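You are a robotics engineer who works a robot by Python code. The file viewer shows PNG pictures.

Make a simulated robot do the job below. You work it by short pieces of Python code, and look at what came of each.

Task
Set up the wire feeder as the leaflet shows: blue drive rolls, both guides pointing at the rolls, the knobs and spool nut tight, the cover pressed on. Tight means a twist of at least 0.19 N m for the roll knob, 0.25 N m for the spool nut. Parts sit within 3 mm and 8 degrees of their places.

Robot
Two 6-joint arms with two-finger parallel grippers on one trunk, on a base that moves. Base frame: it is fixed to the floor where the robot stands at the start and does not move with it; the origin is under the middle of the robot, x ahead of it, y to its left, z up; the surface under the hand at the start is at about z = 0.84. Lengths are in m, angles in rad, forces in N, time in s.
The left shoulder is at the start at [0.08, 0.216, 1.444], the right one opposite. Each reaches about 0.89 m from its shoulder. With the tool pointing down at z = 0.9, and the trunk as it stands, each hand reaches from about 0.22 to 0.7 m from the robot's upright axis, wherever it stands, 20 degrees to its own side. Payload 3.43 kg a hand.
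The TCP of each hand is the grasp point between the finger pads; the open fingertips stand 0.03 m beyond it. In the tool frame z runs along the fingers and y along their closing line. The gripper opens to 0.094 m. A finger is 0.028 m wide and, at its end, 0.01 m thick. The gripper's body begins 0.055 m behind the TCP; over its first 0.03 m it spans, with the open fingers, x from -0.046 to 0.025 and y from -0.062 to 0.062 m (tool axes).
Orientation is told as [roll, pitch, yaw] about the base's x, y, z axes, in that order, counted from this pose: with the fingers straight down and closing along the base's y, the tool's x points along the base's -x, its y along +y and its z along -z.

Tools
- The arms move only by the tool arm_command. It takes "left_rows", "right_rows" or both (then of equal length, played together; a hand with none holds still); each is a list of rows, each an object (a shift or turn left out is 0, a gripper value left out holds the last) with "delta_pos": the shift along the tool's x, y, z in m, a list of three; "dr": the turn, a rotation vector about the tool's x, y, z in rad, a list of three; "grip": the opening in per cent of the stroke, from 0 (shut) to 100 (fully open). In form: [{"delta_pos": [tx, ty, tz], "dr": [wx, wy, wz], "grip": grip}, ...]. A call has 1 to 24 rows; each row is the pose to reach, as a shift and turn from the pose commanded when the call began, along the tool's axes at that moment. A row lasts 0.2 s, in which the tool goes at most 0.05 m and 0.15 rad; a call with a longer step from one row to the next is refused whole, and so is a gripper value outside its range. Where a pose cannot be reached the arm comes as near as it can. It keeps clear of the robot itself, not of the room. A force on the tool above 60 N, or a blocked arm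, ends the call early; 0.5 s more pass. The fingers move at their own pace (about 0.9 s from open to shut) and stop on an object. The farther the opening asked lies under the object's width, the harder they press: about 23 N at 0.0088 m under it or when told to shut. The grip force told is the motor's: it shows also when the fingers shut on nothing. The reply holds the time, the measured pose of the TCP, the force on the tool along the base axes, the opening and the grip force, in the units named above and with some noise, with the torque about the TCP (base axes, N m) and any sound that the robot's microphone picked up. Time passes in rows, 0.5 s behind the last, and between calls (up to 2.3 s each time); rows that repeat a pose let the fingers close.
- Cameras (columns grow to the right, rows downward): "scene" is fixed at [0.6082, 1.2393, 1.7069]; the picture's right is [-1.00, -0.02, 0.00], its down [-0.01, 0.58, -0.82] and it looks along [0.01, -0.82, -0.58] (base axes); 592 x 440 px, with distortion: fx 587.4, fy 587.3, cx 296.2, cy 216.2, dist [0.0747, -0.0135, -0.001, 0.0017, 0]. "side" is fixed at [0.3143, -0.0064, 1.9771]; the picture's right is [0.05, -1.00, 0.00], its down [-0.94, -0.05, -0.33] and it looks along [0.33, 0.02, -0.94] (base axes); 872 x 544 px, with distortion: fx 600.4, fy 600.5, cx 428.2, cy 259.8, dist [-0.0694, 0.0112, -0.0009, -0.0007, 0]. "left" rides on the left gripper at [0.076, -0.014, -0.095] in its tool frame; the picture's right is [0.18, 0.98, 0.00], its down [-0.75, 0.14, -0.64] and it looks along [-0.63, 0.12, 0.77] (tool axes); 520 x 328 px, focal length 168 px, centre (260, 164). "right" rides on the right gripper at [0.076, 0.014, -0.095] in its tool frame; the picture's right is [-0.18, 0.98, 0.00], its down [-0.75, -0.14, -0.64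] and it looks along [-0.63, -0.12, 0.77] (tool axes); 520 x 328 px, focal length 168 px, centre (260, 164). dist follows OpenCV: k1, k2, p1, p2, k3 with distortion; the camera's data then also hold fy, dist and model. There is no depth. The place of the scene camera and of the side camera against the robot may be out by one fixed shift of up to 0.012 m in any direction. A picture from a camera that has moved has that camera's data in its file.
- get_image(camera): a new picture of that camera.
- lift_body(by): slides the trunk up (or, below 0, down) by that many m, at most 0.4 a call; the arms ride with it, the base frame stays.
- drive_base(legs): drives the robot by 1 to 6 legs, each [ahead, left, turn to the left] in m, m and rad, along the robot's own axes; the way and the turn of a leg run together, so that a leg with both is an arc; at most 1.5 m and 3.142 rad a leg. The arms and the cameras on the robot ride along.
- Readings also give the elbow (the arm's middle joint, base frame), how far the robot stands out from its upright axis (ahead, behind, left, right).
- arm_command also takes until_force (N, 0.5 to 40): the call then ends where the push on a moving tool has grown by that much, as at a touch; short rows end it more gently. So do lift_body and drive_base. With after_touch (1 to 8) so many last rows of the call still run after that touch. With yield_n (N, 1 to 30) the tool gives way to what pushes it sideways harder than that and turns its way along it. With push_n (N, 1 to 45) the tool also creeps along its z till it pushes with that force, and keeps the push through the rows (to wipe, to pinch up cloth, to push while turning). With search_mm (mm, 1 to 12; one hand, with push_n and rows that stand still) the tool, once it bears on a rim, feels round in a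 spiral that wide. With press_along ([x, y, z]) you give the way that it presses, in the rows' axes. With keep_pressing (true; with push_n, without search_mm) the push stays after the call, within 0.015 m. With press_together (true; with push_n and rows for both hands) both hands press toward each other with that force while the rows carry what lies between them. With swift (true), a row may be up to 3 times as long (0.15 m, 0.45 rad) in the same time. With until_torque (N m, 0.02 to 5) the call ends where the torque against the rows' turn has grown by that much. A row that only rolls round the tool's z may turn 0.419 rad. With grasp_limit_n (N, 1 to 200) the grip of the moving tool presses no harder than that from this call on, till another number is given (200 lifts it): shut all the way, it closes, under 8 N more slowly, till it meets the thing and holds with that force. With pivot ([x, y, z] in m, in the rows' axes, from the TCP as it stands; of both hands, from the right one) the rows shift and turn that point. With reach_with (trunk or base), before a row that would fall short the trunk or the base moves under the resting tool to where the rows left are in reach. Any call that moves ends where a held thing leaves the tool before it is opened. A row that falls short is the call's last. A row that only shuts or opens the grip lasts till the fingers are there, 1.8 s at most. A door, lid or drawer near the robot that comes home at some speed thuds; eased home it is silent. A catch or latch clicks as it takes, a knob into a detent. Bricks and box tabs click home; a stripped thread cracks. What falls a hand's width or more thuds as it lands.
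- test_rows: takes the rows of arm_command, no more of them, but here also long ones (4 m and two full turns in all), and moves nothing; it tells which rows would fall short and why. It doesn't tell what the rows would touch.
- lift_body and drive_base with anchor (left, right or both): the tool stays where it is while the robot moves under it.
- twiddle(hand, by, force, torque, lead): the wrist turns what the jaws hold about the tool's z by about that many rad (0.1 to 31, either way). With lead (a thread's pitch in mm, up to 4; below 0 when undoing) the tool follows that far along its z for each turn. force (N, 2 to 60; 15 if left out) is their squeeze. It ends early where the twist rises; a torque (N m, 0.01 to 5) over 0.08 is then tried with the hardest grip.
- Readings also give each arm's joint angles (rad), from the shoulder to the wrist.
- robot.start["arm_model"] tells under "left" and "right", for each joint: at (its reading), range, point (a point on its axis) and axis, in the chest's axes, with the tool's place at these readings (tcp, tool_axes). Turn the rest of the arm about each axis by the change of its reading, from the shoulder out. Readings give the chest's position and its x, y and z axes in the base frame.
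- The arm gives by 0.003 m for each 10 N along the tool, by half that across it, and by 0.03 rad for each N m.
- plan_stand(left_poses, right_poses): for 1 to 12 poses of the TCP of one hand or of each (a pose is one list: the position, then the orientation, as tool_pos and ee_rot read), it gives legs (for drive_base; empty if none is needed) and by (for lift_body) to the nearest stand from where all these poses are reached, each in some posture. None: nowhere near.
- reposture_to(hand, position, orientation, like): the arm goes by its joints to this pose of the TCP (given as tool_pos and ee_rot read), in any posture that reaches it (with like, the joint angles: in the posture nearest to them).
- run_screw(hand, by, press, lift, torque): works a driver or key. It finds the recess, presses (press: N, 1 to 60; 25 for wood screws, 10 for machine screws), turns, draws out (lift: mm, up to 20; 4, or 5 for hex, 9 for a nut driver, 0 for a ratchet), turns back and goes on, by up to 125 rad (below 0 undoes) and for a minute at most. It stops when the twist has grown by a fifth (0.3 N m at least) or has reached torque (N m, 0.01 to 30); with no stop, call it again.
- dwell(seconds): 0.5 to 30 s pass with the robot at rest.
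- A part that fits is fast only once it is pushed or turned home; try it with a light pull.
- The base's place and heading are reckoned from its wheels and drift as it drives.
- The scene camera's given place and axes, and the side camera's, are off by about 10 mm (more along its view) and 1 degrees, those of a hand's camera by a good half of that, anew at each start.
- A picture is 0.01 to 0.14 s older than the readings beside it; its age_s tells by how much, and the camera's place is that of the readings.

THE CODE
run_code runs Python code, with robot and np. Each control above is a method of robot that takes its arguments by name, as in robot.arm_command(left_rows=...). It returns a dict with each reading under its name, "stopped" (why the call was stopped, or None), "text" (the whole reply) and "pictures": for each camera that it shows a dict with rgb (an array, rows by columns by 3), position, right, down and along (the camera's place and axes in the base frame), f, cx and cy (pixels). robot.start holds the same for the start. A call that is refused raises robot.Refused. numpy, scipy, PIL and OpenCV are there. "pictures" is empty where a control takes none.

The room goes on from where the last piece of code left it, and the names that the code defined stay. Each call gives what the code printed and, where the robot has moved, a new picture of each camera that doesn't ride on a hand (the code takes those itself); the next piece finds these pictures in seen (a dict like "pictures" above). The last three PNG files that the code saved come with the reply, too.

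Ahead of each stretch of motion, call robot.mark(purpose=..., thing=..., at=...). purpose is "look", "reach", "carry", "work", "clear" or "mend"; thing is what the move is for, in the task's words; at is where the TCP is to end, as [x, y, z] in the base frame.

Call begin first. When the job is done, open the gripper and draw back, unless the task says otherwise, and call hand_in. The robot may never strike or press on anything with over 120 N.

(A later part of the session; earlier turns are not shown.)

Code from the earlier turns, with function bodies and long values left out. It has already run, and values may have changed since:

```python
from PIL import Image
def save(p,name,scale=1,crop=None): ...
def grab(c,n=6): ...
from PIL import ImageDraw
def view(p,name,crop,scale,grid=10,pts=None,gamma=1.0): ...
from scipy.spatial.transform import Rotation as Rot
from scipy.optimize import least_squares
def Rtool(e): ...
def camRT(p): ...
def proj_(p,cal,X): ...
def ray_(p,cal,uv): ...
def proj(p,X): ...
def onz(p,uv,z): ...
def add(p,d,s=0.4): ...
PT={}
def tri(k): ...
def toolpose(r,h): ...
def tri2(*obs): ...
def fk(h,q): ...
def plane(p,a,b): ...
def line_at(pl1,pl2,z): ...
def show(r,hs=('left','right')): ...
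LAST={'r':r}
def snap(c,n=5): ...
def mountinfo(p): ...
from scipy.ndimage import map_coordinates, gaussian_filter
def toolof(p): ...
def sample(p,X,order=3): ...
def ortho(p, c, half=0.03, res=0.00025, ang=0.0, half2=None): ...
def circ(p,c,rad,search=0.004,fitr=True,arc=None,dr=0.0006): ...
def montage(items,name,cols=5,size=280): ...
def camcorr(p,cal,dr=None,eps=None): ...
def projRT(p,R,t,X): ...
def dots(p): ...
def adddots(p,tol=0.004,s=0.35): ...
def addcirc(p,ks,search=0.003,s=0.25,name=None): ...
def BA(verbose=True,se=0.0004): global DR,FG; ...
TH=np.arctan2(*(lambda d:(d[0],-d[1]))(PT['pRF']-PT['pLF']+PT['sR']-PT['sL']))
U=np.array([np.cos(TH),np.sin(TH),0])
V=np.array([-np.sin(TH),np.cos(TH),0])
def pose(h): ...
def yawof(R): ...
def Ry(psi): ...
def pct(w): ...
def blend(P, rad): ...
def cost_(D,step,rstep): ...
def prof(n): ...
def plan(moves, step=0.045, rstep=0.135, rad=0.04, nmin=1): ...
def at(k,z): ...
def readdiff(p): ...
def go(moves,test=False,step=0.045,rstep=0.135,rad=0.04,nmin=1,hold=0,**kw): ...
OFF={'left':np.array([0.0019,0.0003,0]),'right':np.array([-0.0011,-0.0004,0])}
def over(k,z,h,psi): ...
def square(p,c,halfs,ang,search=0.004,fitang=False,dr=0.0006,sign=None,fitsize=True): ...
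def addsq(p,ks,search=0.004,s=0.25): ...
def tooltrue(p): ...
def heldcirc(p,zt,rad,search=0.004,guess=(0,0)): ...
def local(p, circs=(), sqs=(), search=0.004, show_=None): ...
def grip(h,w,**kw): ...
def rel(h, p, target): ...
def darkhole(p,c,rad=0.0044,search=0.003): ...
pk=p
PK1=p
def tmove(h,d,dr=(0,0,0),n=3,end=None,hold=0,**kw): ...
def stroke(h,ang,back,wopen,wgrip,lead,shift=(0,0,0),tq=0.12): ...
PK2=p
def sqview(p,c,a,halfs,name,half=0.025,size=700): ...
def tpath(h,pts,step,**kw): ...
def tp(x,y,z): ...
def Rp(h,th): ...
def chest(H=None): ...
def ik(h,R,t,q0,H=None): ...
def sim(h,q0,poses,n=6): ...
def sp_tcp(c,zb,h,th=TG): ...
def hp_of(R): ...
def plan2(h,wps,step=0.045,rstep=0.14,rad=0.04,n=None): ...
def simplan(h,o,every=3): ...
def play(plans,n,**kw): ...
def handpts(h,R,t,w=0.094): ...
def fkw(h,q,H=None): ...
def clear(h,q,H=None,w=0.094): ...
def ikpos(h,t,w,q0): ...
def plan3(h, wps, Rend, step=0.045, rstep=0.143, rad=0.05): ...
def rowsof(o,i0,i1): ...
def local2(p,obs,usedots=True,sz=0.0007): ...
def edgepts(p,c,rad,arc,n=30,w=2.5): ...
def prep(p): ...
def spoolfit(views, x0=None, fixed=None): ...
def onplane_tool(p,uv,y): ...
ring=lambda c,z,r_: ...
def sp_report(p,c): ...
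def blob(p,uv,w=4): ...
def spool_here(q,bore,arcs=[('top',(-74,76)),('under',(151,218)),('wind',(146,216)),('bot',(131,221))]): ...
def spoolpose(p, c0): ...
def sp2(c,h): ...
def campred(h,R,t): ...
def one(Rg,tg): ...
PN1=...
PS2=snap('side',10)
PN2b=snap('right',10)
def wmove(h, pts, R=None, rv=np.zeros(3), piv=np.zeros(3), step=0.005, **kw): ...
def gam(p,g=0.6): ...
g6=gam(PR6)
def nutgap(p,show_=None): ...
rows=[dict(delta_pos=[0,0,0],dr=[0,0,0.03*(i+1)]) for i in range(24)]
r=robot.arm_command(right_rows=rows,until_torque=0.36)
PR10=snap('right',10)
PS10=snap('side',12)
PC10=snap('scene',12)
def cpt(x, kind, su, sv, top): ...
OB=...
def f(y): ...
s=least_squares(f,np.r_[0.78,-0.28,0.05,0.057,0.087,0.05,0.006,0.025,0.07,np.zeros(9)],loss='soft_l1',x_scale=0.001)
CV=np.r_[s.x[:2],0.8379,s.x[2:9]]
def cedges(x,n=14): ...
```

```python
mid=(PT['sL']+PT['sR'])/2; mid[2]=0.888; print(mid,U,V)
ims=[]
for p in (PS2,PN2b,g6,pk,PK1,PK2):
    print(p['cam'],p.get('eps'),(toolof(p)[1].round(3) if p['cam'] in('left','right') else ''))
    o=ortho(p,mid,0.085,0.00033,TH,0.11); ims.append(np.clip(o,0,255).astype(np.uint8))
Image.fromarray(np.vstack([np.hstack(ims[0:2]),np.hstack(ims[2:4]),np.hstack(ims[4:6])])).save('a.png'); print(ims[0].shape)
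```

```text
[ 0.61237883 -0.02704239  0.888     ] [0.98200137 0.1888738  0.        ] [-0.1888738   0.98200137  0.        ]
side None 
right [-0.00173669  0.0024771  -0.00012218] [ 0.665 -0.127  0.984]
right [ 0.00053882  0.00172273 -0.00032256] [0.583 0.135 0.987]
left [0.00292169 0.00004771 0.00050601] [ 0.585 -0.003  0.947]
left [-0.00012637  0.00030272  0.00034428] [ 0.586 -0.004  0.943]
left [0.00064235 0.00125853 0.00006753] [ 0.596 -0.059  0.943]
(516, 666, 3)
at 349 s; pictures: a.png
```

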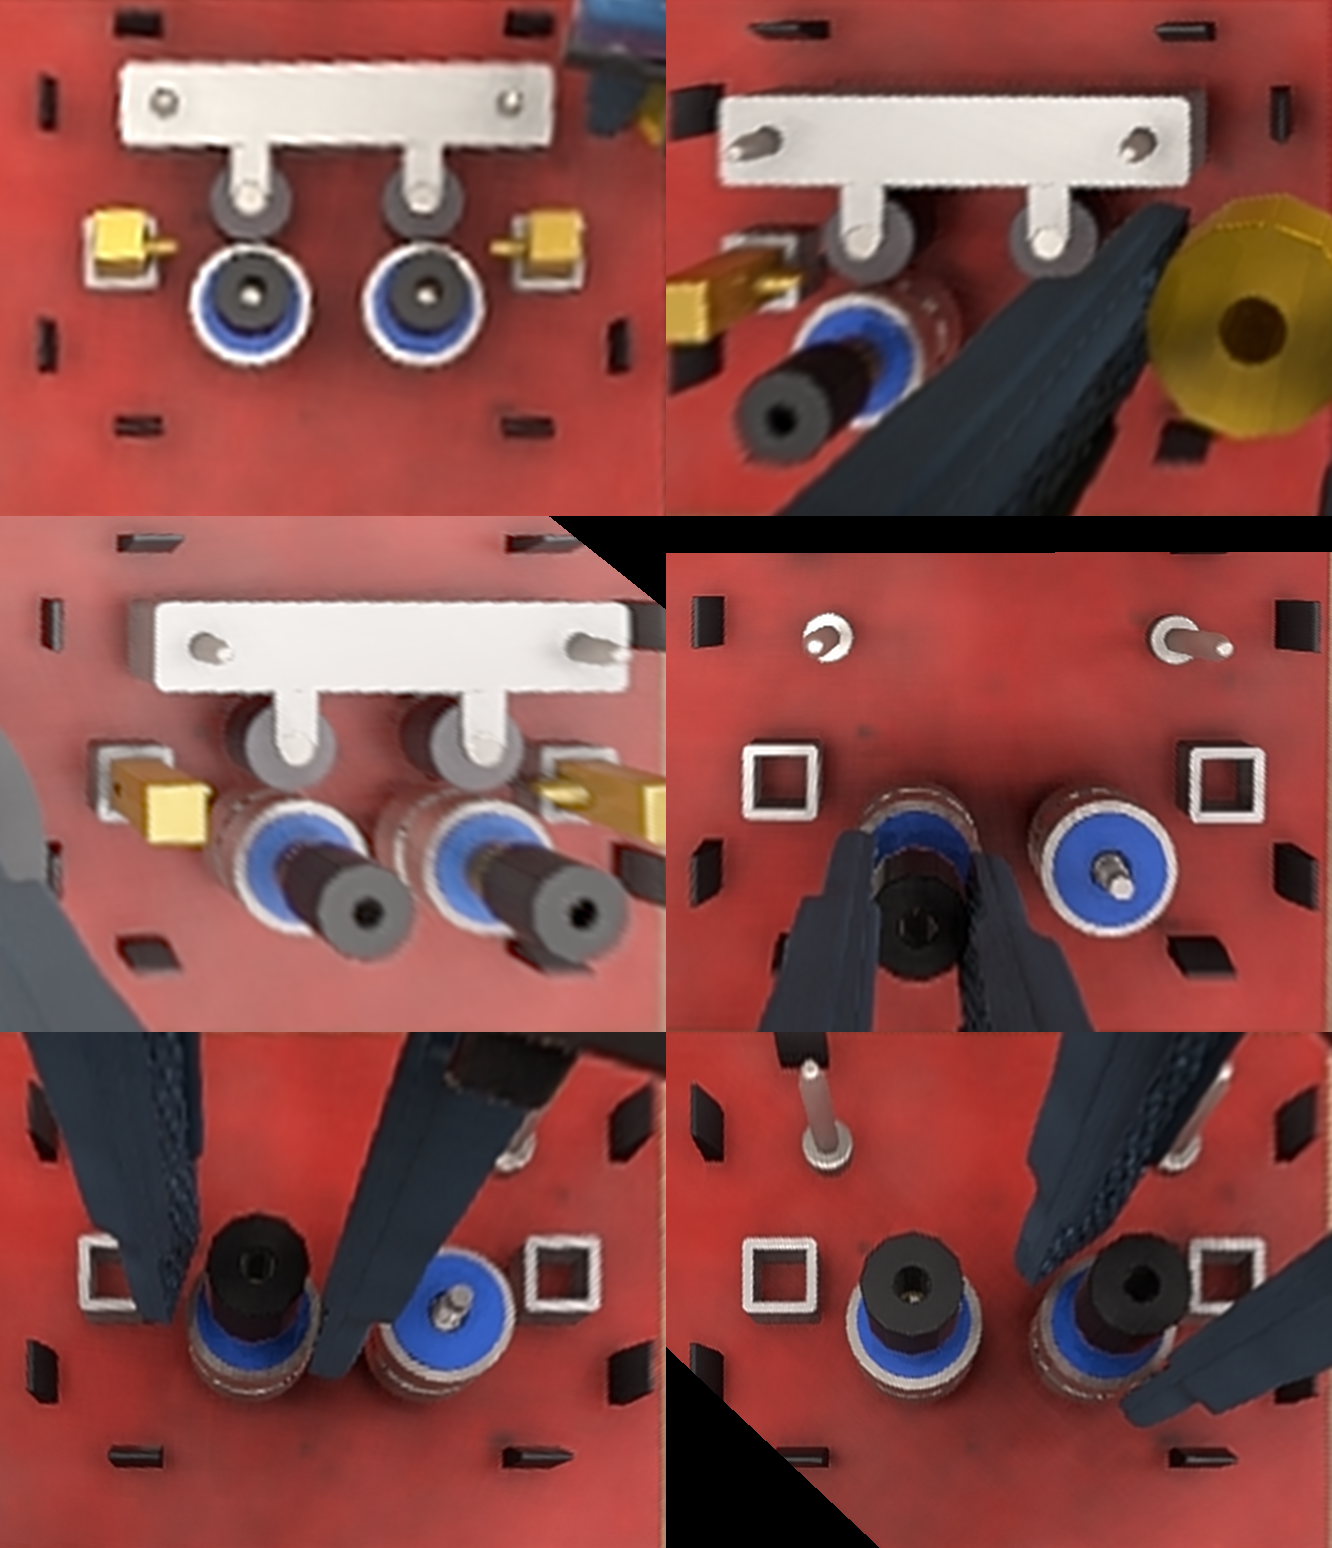

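```python
PT['cvT']=mid+0.0098*U; PT['cv']=CV[:3].copy(); YC=CV[3]-np.pi/2
RR,tR=pose('right')
hov=at('cv',0.952)-Ry(YC)@OFF['right']+np.array([0.0005,-0.0015,0])
mv={'right':dict(wp=[(np.r_[tR[:2],1.015],None),(np.array([0.70,-0.12,1.02]),np.radians(-74)),(np.r_[hov[:2],1.0],YC),(hov,YC)],grip=0.04,gfrom=5,rad=0.03)}
for z in(0.952,0.924):
    q,e_,m,pts=ik('right',Ry(YC),np.r_[hov[:2],z],[0,0.6,0,0.9,0,-1.5,1.57]); print(q.round(2),e_,m)
for pos,y in((at('cv',1.027),YC),(at('cvT',1.027),TH-np.pi/2),(at('cvT',0.974),TH-np.pi/2)):
    q,e_,m,pts=ik('right',Ry(y),pos,q); print(q.round(2),round(e_,4),m)
tr=go(mv,test=True)
```

```text
[ 0.13  0.48  0.    1.09  0.   -1.56  1.55] 3.4800518119498274e-07 0.4448646926870996
[ 0.13  0.49  0.    0.97  0.   -1.46  1.55] 2.2244275870571998e-07 0.5457087826803817
[ 0.13  0.47  0.    1.33  0.   -1.8   1.55] 0.0 0.2074987530488166
[-0.49  0.3   0.    1.59  0.   -1.89  2.07] 0.0 0.11495664691672336
[-0.49  0.28  0.    1.45  0.   -1.73  2.07] 0.0 0.27390867035462785
14 rows: every row is in reach
at 349 s; pictures: scene, side
```

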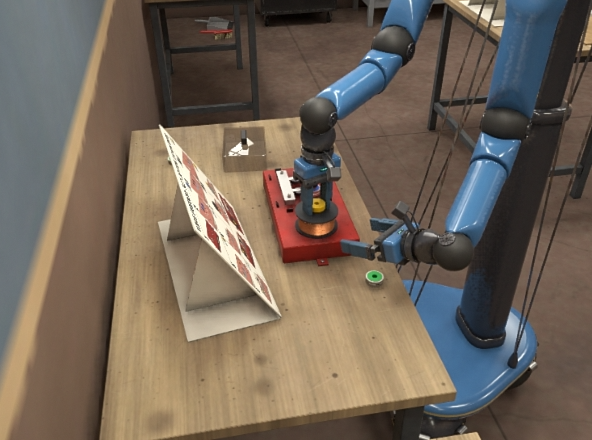

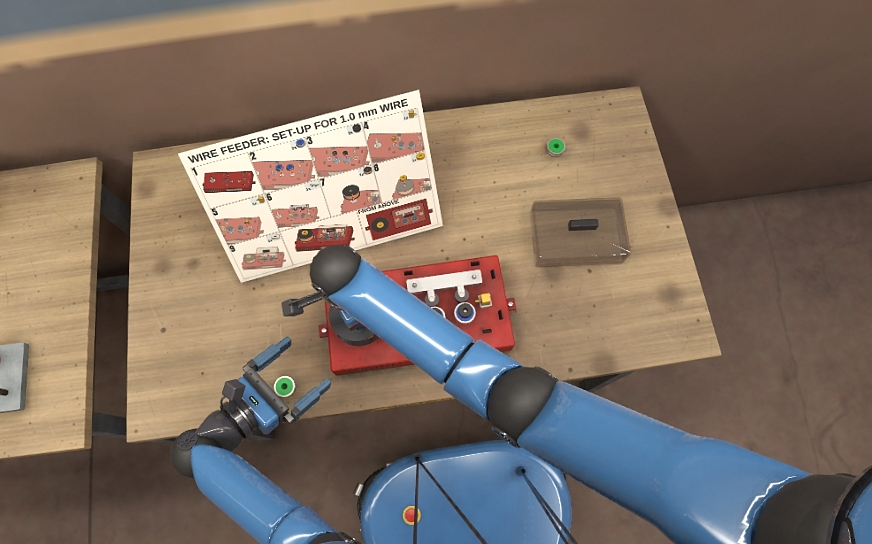

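```python
robot.mark(purpose='clear',thing='spool nut',at=[0.582,0.135,1.02])
r=grip('right',0.052)
RR,tR=pose('right')
mv['right']['wp'][0]=(np.r_[tR[:2],1.022],None)
robot.mark(purpose='reach',thing='cover',at=hov.round(4).tolist())
r=go(mv)
PV1=snap('right',10); PSv=snap('side',8); PLv=snap('left',8)
view(PV1,'a.png',(100,0,420,260),4,grid=20,pts=proj(PV1,cedges(CV)))
view(PLv,'b.png',(200,0,400,140),6,grid=20,gamma=0.7)
```

```text
time: 350.0 | right_tool_pos: [0.5819, 0.1357, 0.9688] | right_ee_rot: [0.003, 0.0, -0.998] | right_contact_force: [0.5, -0.1, 0.5] | right_mean force: [-0.04, -0.22, 0.2] | right_ft_torque: [0.0, 0.01, 0.03] | right_width: 0.052 | right_finger_force: 0.1 | right_joint angles: [-0.773, 0.581, 0.0, 0.967, -0.002, -1.543, 1.962] | right joints allow a turn about the tool's z of: [1.047, -4.887] | trunk travel left (down, up): [-0.834, 0.006] | robot x, y, heading: [0.1488, -0.1187, 0.195] | chest position: [0.1504, -0.1169, 1.5017]
time: 353.2 | right_tool_pos: [0.7816, -0.2827, 0.9502] | right_ee_rot: [0.0, -0.003, -1.491] | right_contact_force: [0.3, -0.3, 0.3] | right_ft_torque: [0.02, 0.01, 0.0] | right_width: 0.0401 | right_finger_force: 0.1 | right_joint angles: [0.131, 0.464, 0.0, 1.1, 0.0, -1.564, 1.552] | right joints allow a turn about the tool's z of: [1.396, -4.538] | trunk travel left (down, up): [-0.834, 0.006] | robot x, y, heading: [0.1488, -0.1187, 0.195] | chest position: [0.1504, -0.1167, 1.5017]
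right rows 14 true [ 0.7834 -0.2835  0.9512] err mm [-0.9  0.3 -0.8] yaw -85.6 tilt [ 0.06 -0.06]
at 353 s; pictures: scene, side, a.png, b.png
```

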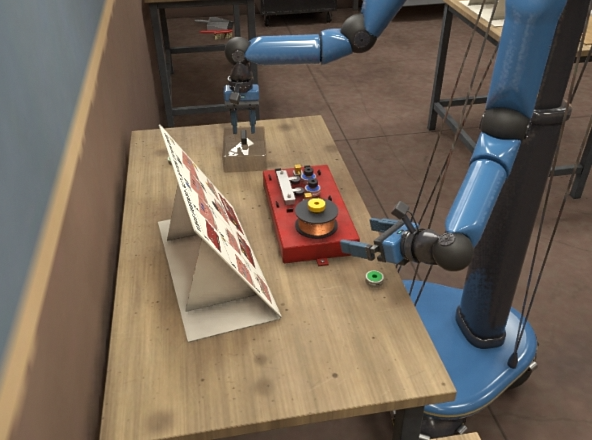

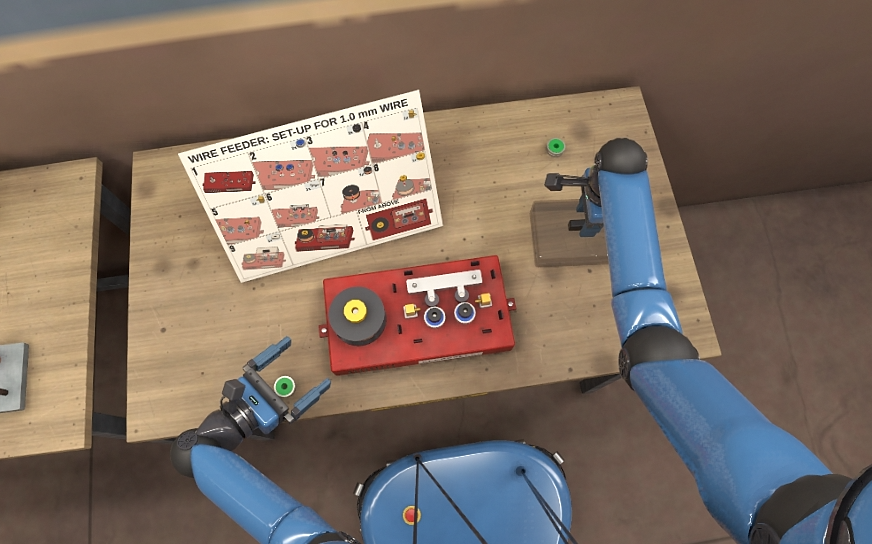

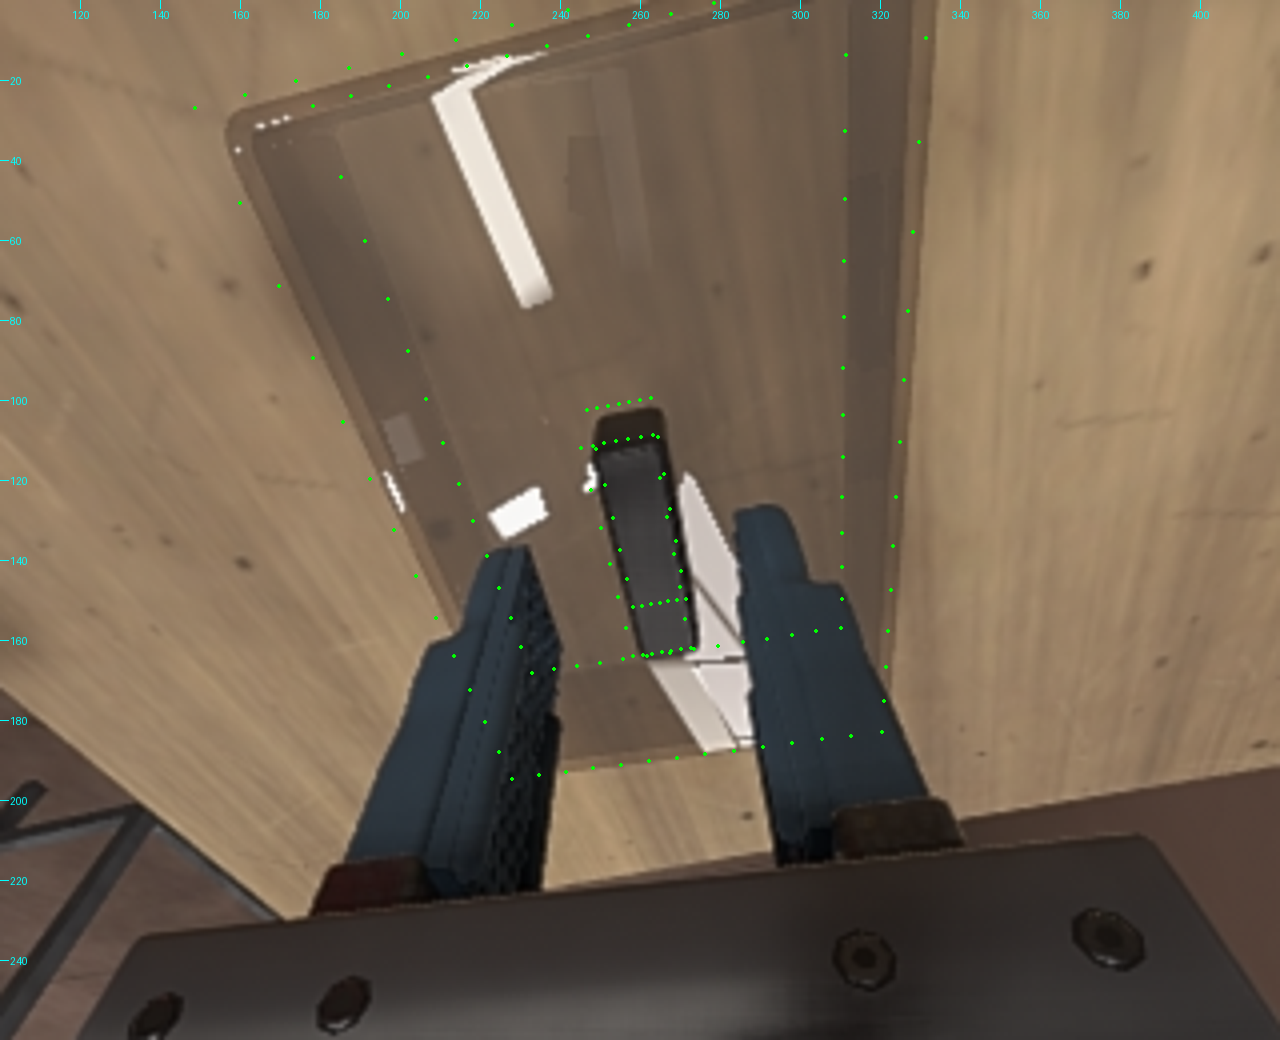

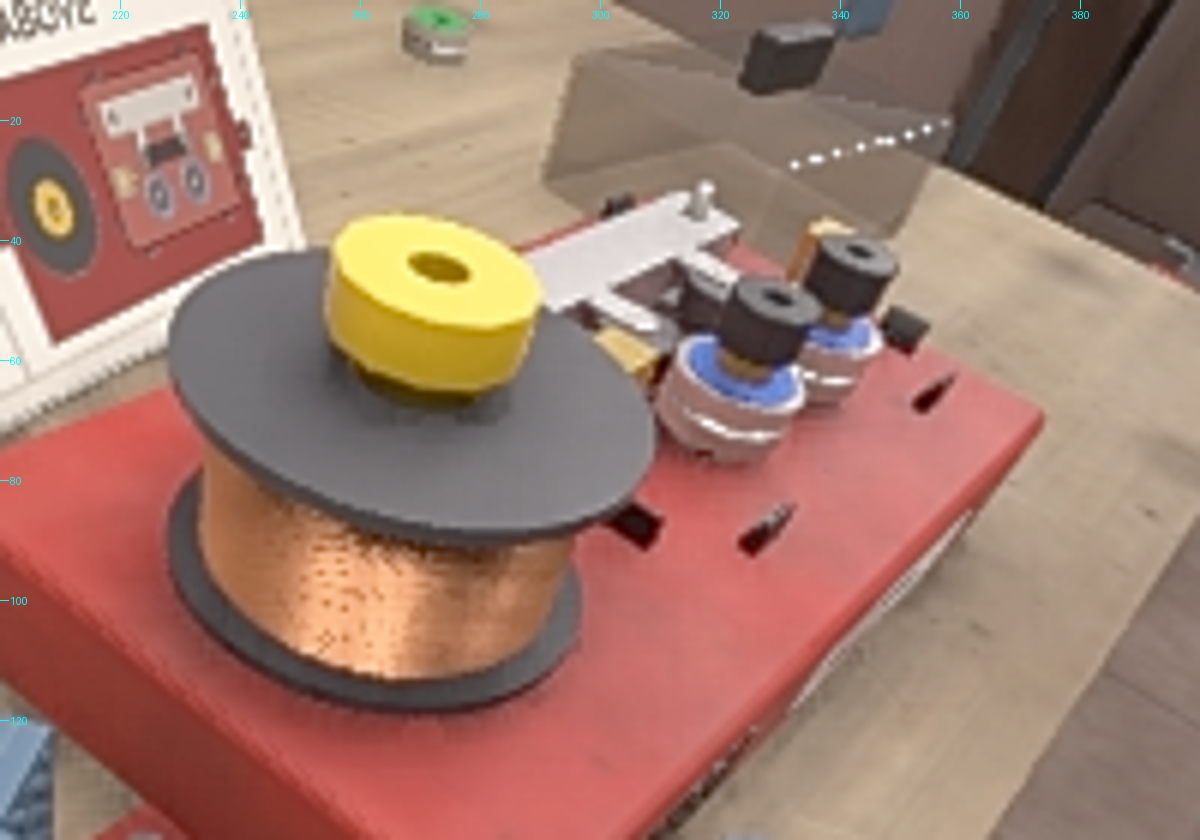

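```python
def coverfit(p,x0,edges,free=(0,1,2,3),name=None,crop=(100,0,420,260),srch=(5,2,1.2)):
    # x: cx,cy,z0,a,W,L,H,hw,hl,HH,tx,ty ; edges: (kind,(su,sv,top),(su,sv,top),f0,f1,outward sign wanted)
    prep(p); x=np.r_[x0,0,0][:12].copy(); free=list(free)
    def P(x,k,a):
        Q=Rot.from_rotvec([x[10],x[11],0]).as_matrix(); return x[:3]+Q@(cpt(x,k,*a)-x[:3])
    for sr in srch:
        E=[]; cen=None
        for k,a,b,f0,f1 in edges:
            cen=proj(p,x[:3]+[0,0,x[6] if k=='b' else (x[6]+x[9])/2])[0]
            A,B=P(x,k,a),P(x,k,b); ua,ub=proj(p,np.array([A+(B-A)*f0,A+(B-A)*f1])); tg_=(ub-ua)/np.linalg.norm(ub-ua); nm=np.array([tg_[1],-tg_[0]])
            if nm@((ua+ub)/2-cen)<0: nm=-nm
            for f_ in np.linspace(f0,f1,max(5,int(np.linalg.norm(ub-ua)/4))):
                u=proj(p,A+(B-A)*f_)[0]
                if not(4<u[0]<515 and 4<u[1]<323): continue
                s=np.arange(-sr,sr+.01,0.1); v=0
                for o_ in(-1,0,1):
                    W=u+o_*tg_+s[:,None]*nm-0.5
                    v=v+np.stack([map_coordinates(p['_f'][...,c],[W[:,1],W[:,0]],order=3,prefilter=False) for c in range(3)],-1).sum(1)
                gq=np.gradient(np.log(v+30)); i=gq.argmax()
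                if sr>3 and k=='b':
                    from scipy.signal import find_peaks
                    pk_=find_peaks(gq,height=0.45*gq.max())[0]
                    if len(pk_): i=pk_[-1]
                if 1<i<len(s)-2: E.append((k,a,b,u+s[i]*nm,nm))
        def f(y):
            z=x.copy(); z[free]=y; out=[]; cache={}
            for k,a,b,u,nm in E:
                if (k,a,b) not in cache: cache[k,a,b]=proj(p,np.array([P(z,k,a)*0.8+P(z,k,b)*0.2,P(z,k,b)*0.8+P(z,k,a)*0.2]))
                ua,ub=cache[k,a,b]; t_=(ub-ua)/np.linalg.norm(ub-ua); out.append(((u-ua)[0]*t_[1]-(u-ua)[1]*t_[0])/0.25)
            return np.array(out)
        s_=least_squares(f,x[free],loss='soft_l1',x_scale=0.001); x[free]=s_.x
    R,t=tooltrue(p); Q=Rot.from_rotvec([x[10],x[11],0]).as_matrix()
    print('cover',x.round(4),'head',np.degrees(x[3]).round(2),'tilt',np.degrees(Q[:2,2]).round(2),'in tool',(R.T@(x[:3]-t)*1000).round(1),'dyaw',np.degrees(x[3]-np.pi/2-yawof(R)).round(2),'sd',np.std(s_.fun).round(2),len(E))
    if name:
        X=cedges(x); X=x[:3]+(X-x[:3])@Q.T; im=view(p,None,crop,4,grid=20,pts=proj(p,X),gamma=0.8); d=ImageDraw.Draw(im)
        for e_ in E:
            X_,Y_=(e_[3]-crop[:2])*4; d.ellipse([X_-1,Y_-1,X_+1,Y_+1],fill=(255,0,255))
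        im.save(name)
    return x
EB=[('b',(-1,1,1),(-1,-1,1),0.05,0.52),('b',(1,1,1),(1,-1,1),0.05,0.66),('b',(-1,1,1),(1,1,1),0.06,0.6),('b',(-1,-1,1),(1,-1,1),0.17,0.4)]
EH=[('h',(-1,1,1),(-1,-1,1),0.3,0.9),('h',(-1,1,0),(1,1,0),0.25,0.75),('h',(1,1,1),(1,-1,1),0.05,0.9),('h',(-1,-1,1),(1,-1,1),0.25,0.75)]
x0=CV.copy(); x0[:2]+=[0.0015,-0.002]
c1=coverfit(PV1,x0,EB+EH,free=(0,1,2,3),name='a.png')
c2=coverfit(PV1,c1,EB+EH,free=(0,1,2,3,5,7,8),srch=(1.5,1.2))
```

```text
cover [ 0.7858 -0.2842  0.8375  0.0849  0.0603  0.0883  0.0538  0.0071  0.0267  0.0745  0.      0.    ] head 4.86 tilt [0. 0.] in tool [ -0.7   2.2 113.7] dyaw 0.43 sd 1.22 113
cover [ 0.7858 -0.2851  0.8374  0.0846  0.0603  0.0892  0.0538  0.0074  0.0267  0.0745  0.      0.    ] head 4.85 tilt [0. 0.] in tool [ -1.6   2.2 113.8] dyaw 0.41 sd 0.85 113
at 353 s; pictures: a.png
```

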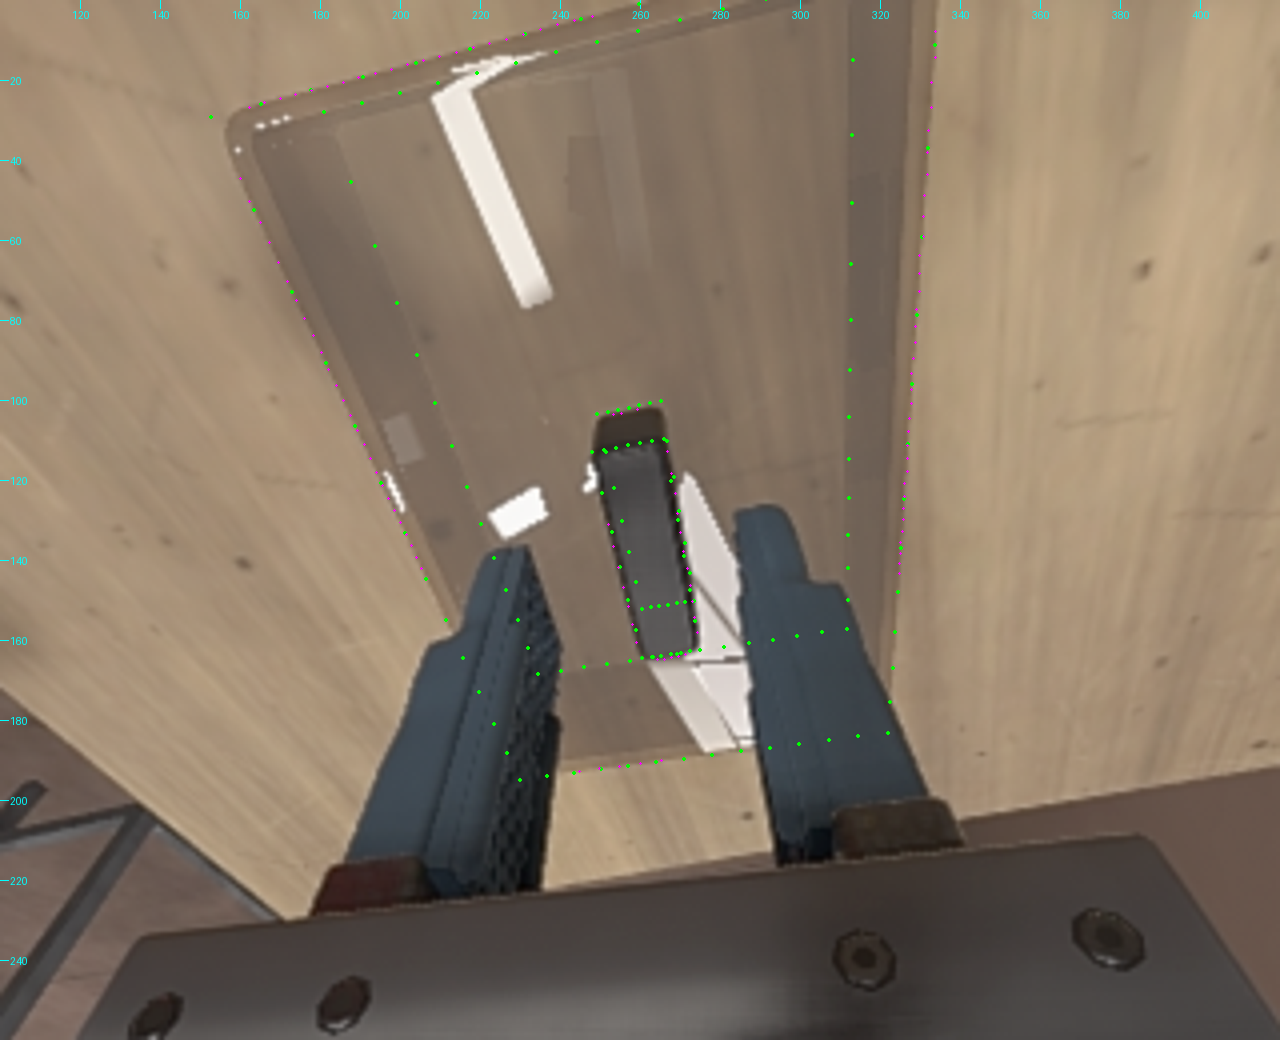

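```python
CV2=c2[:10].copy()
robot.mark(purpose='reach',thing='cover',at=[0.7858,-0.285,0.9238])
d=np.array([-0.0012,0.0025,0.0274]); dr=[0,0,-np.radians(0.4)]
rows=[dict(delta_pos=[d[0],d[1],0.008],dr=dr,grip=pct(0.03)),dict(delta_pos=[d[0],d[1],0.019],dr=dr),dict(delta_pos=[d[0],d[1],0.0255],dr=dr),dict(delta_pos=d.tolist(),dr=dr),dict(delta_pos=d.tolist(),dr=dr,grip=0)]
r=robot.arm_command(right_rows=rows); LAST['r']=r; show(r,('right',))
PV2=snap('right',10)
EB2=[('b',(-1,1,1),(-1,-1,1),0.05,0.45),('b',(1,1,1),(1,-1,1),0.05,0.6),('b',(-1,1,1),(1,1,1),0.06,0.6)]
c3=coverfit(PV2,CV2,EB2+[EH[1]],free=(0,1,2,3),name='a.png',crop=(80,0,420,260))
```

```text
time: 355.0 | right_tool_pos: [0.7842, -0.2837, 0.9227] | right_ee_rot: [0.001, -0.001, -1.482] | right_contact_force: [-0.7, -0.3, 0.2] | right_ft_torque: [-0.03, -0.08, 0.02] | right_width: 0.0155 | right_finger_force: 23.4 | right_joint angles: [0.133, 0.496, 0.0, 0.962, -0.002, -1.457, 1.541] | right joints allow a turn about the tool's z of: [1.396, -4.538] | trunk travel left (down, up): [-0.834, 0.006] | robot x, y, heading: [0.1488, -0.1187, 0.195] | chest position: [0.1503, -0.1172, 1.5017]
cover [ 0.786  -0.2855  0.8369  0.0876  0.0603  0.0892  0.0538  0.0074  0.0267  0.0745  0.      0.    ] head 5.02 tilt [0. 0.] in tool [-0.5  0.  86.7] dyaw -0.04 sd 0.56 91
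at 355 s; pictures: scene, side, a.png
```

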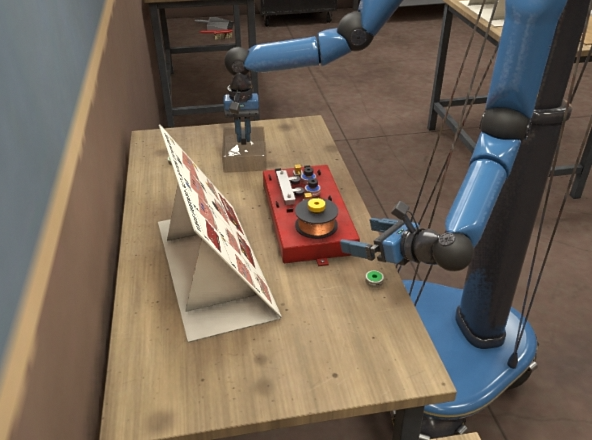

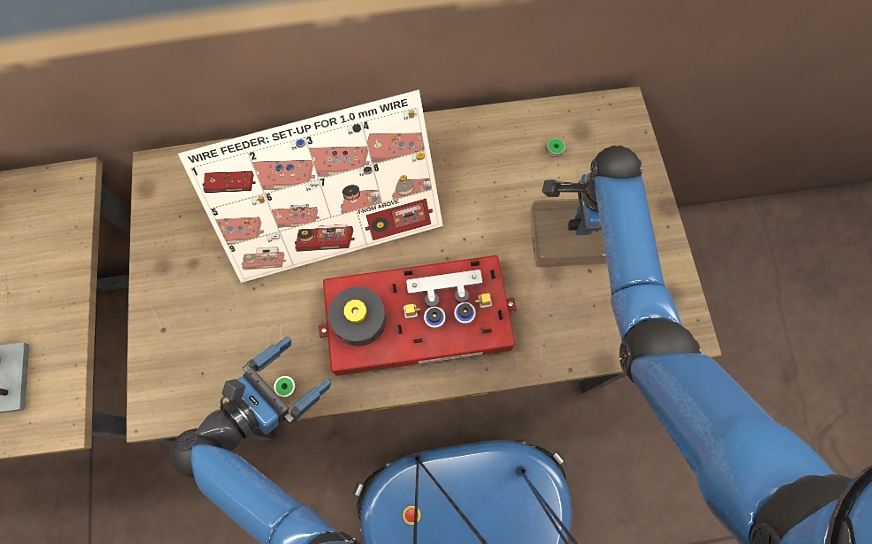

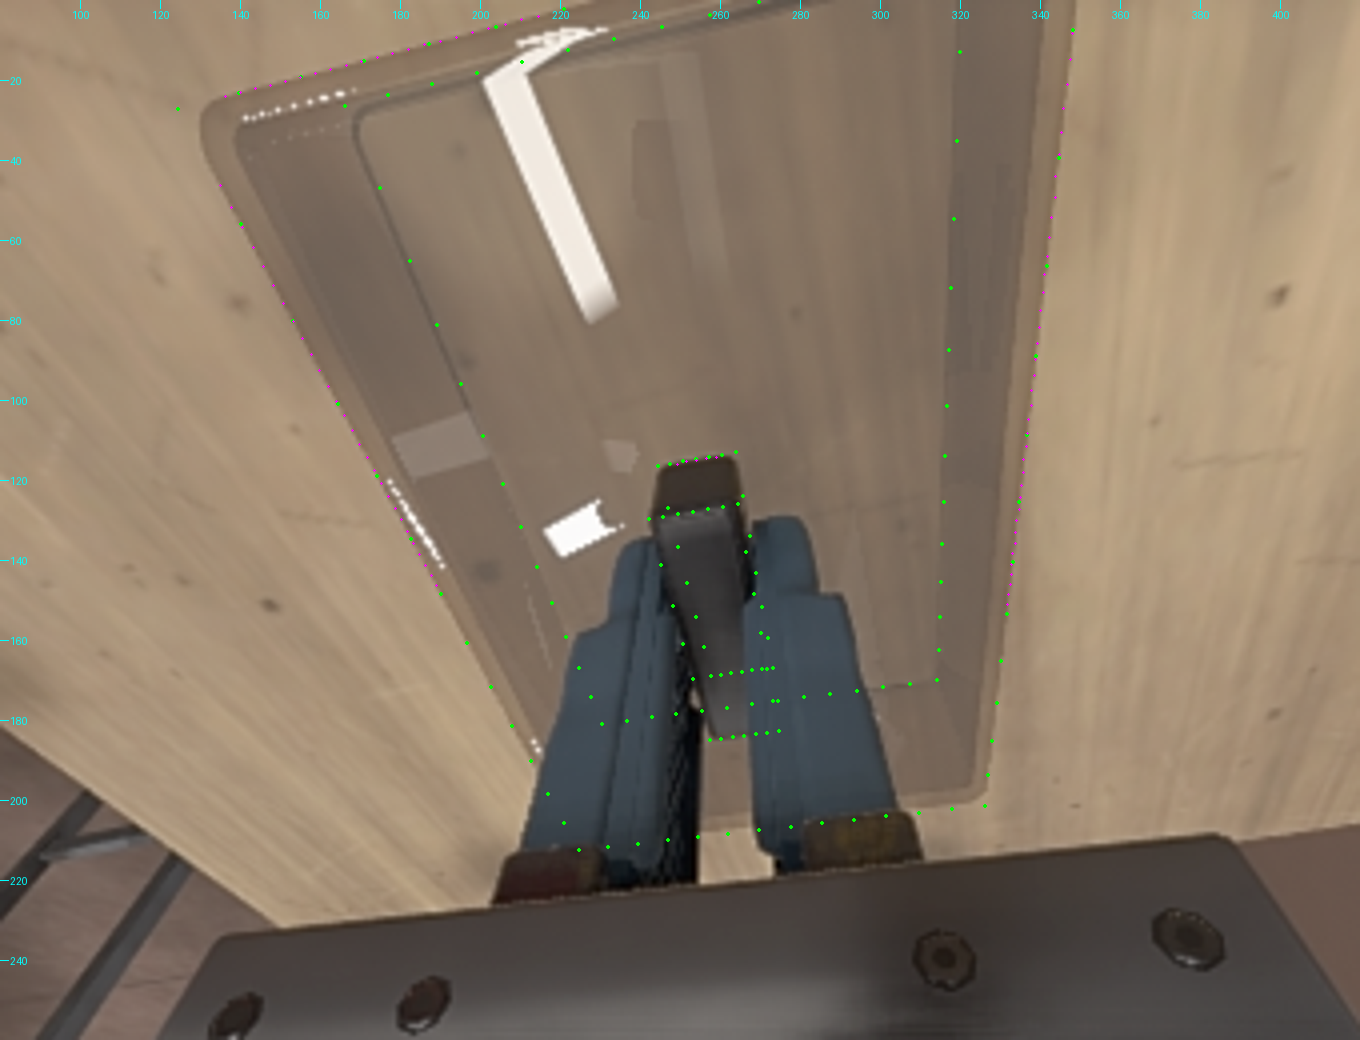

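```python
CO=np.array([-0.0005,0,0.0867]); YT=TH-np.pi/2
RR,tR=pose('right')
tg=at('cvT',1.012)-Ry(YT)@np.r_[CO[:2],0]+np.array([0.0003,-0.0015,0])
mv={'right':dict(wp=[(np.r_[tR[:2],1.031],None),(np.r_[tg[:2],1.031],YT),(tg,YT)],rad=0.04)}
out,n=plan(mv,step=0.04); Q=out['right']['Q']; print(np.c_[Q[:,:3]-[0,0,0.0867]].round(3))
tr=go(mv,test=True,step=0.04)
```

```text
[[ 0.786 -0.285  0.858]
 [ 0.786 -0.285  0.897]
 [ 0.781 -0.277  0.933]
 [ 0.762 -0.248  0.944]
 [ 0.742 -0.215  0.944]
 [ 0.721 -0.183  0.944]
 [ 0.701 -0.15   0.944]
 [ 0.68  -0.118  0.944]
 [ 0.659 -0.085  0.944]
 [ 0.639 -0.053  0.944]
 [ 0.624 -0.029  0.938]
 [ 0.622 -0.026  0.925]]
12 rows: every row is in reach
at 355 s; pictures: scene, side
```

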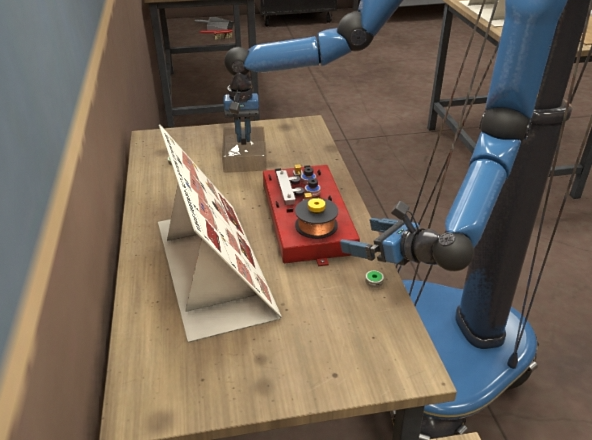

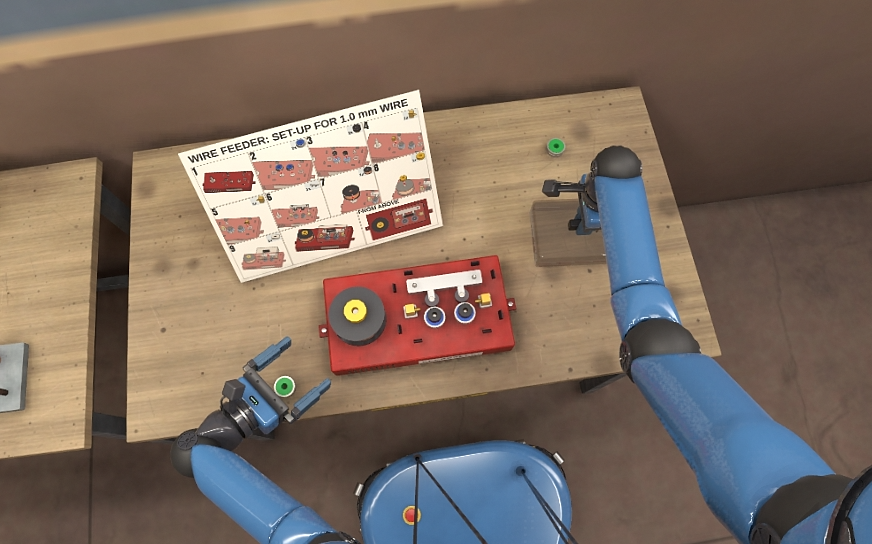

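```python
tg[2]=1.017; mv['right']['wp'][-1]=(tg,YT)
robot.mark(purpose='carry',thing='cover',at=tg.round(4).tolist())
r=go(mv,step=0.04)
PV3=snap('right',12); PLv=snap('left',8); PSv=snap('side',8)
view(PV3,'a.png',(80,0,420,260),4,grid=20,gamma=0.8)
view(PLv,'b.png',(220,0,400,120),7,grid=20,gamma=0.7)
```

```text
time: 357.9 | right_tool_pos: [0.6203, -0.0245, 1.0168] | right_ee_rot: [0.0, 0.001, -1.386] | right_contact_force: [0.9, 0.8, -2.3] | right_ft_torque: [-0.02, -0.01, -0.01] | right_width: 0.0155 | right_finger_force: 23.1 | right_joint angles: [-0.496, 0.291, 0.0, 1.573, 0.0, -1.862, 2.072] | right joints allow a turn about the tool's z of: [0.873, -5.061] | trunk travel left (down, up): [-0.834, 0.006] | robot x, y, heading: [0.1488, -0.1187, 0.195] | chest position: [0.1504, -0.1172, 1.5027]
right rows 12 true [ 0.6222 -0.0266  1.0176] err mm [ 0.  -0.4  0.6] yaw -79.4 tilt [0.1  0.16]
at 358 s; pictures: scene, side, a.png, b.png
```

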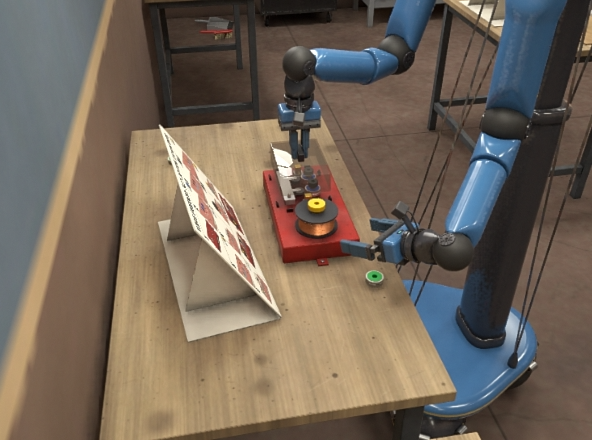

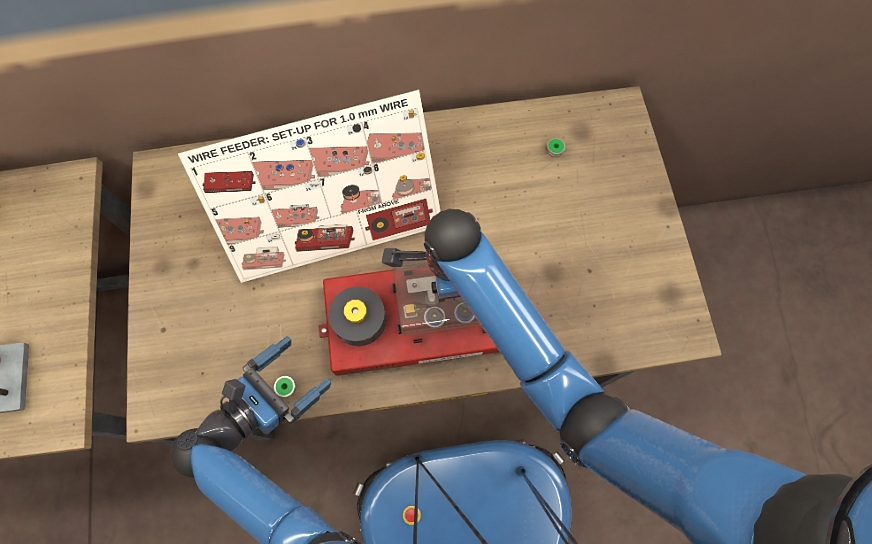

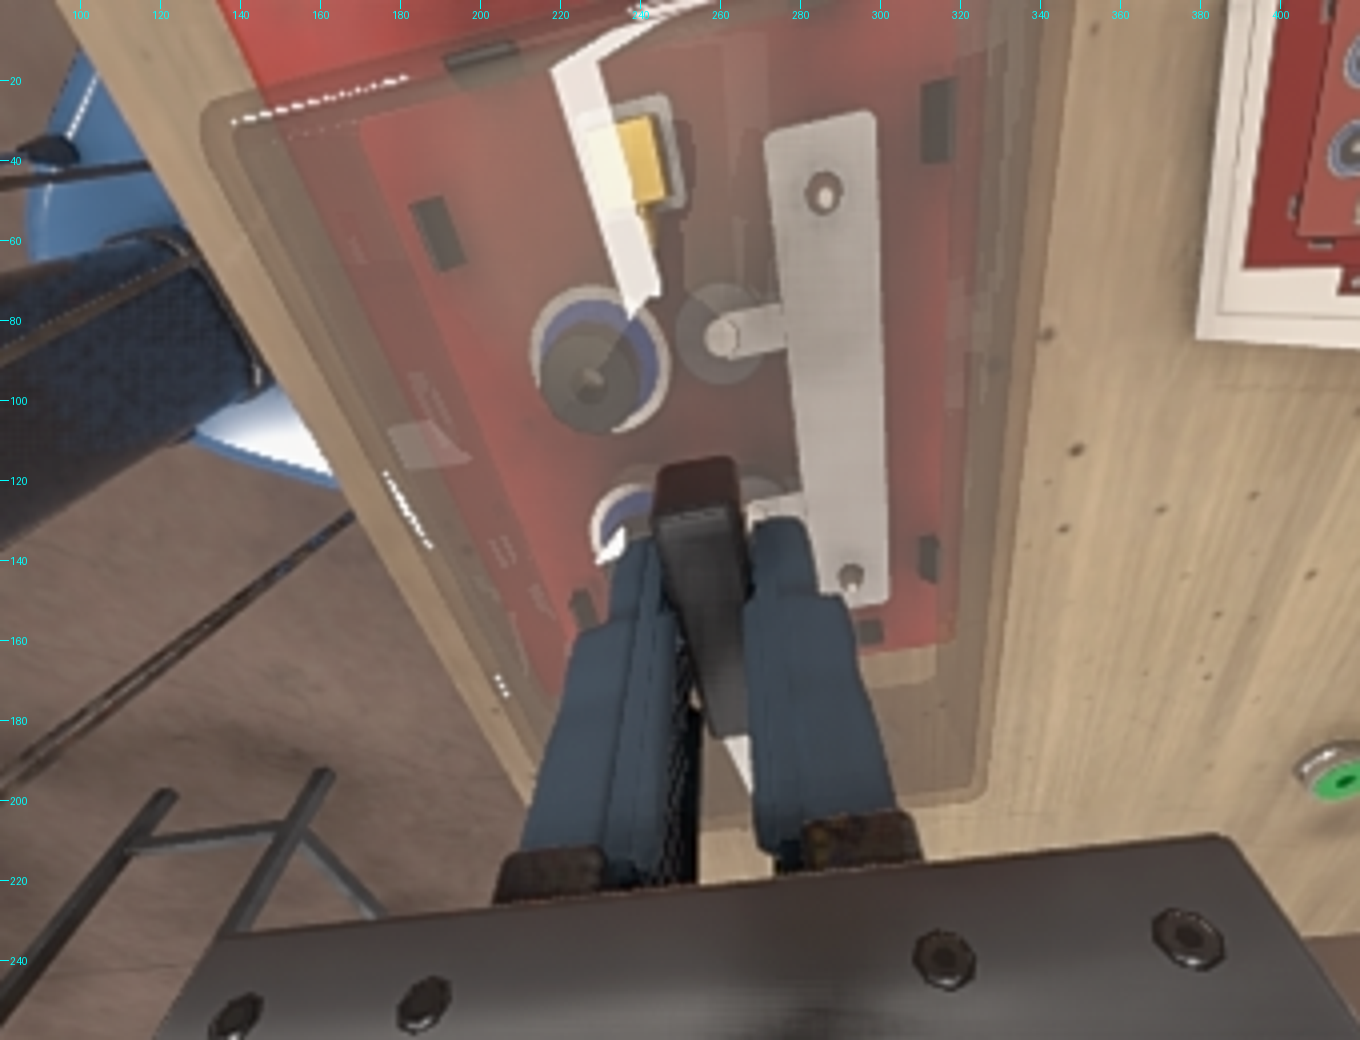

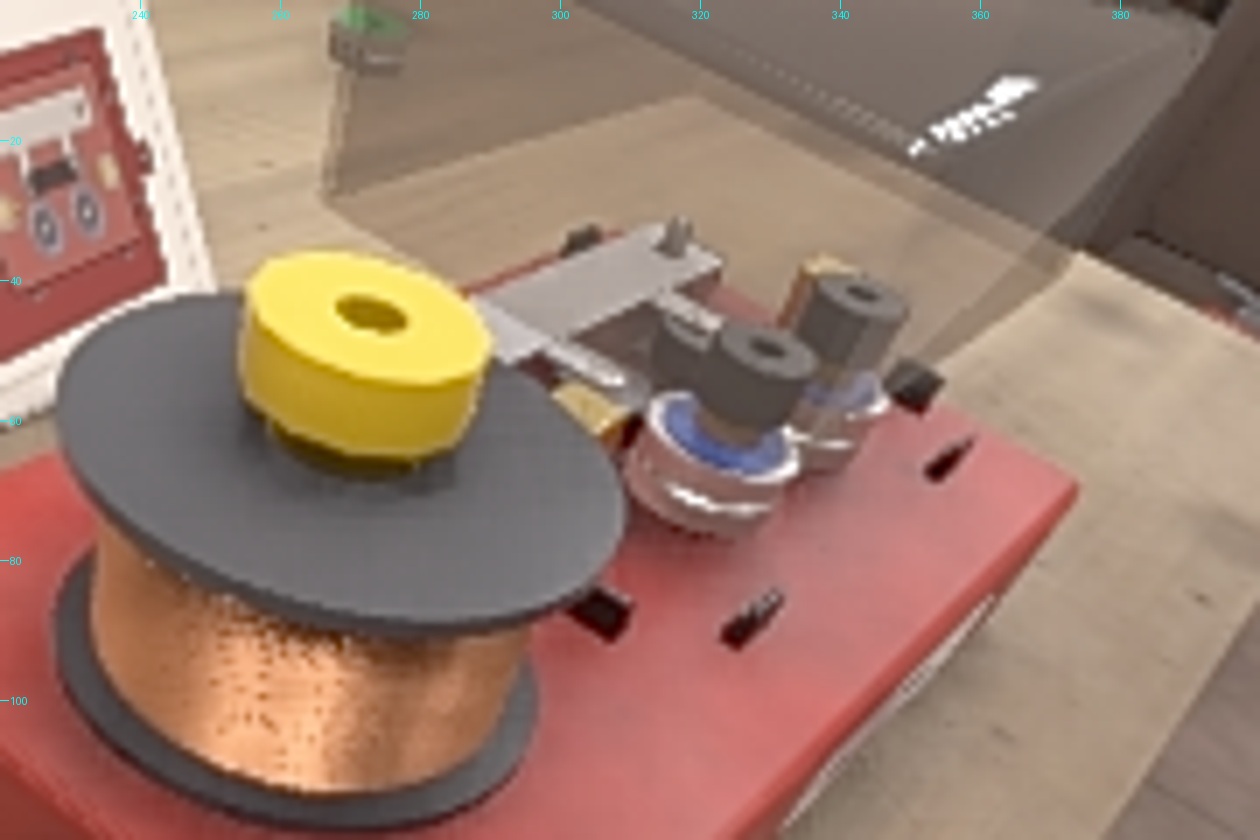

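```python
gv=gam(PV3,0.8); local(gv,circs=('kL','pLT','pRT'),search=0.004,show_='b.png')
Rv,tv=tooltrue(gv); cb=tv+Rv@CO; d=cb-PT['cvT']; print('cover bottom',cb.round(4),'off u,v',(d@U*1000).round(1),(d@V*1000).round(1),'yaw err',np.degrees(yawof(Rv)-YT).round(2))
def tabview(p,name,z=0.888,res=0.0002):
    o=ortho(p,at('cvT',z),0.08,res,TH,0.105); im=Image.fromarray(np.clip(o,0,255).astype(np.uint8)); dr_=ImageDraw.Draw(im); H_,W_=o.shape[:2]
    for hu,hv,col in((0.0632,0.0912,(0,255,0)),(CV2[4],CV2[5],(255,255,0))):
        a=[(W_/2-sv*hv/res,H_/2-su*hu/res) for su,sv in((1,1),(1,-1),(-1,-1),(-1,1),(1,1))]
        for a0,a1 in zip(a[:-1],a[1:]):
            for f_ in np.linspace(0,1,60): 
                x_=a0[0]+(a1[0]-a0[0])*f_; y_=a0[1]+(a1[1]-a0[1])*f_; dr_.ellipse([x_-.8,y_-.8,x_+.8,y_+.8],fill=col)
    im.save(name)
tabview(gv,'a.png'); tabview(pk,'c.png')
```

```text
eps [-0.7  2.9  0.2] res px {'kL': [-0.0, -0.3], 'pLT': [-0.0, 0.0], 'pRT': [0.0, 0.5]} read-cam [-1.9  2.1 -0.8]
cover bottom [ 0.6218 -0.024   0.9311] off u,v 0.0 1.2 yaw err -0.32
at 358 s; pictures: b.png, a.png, c.png
```

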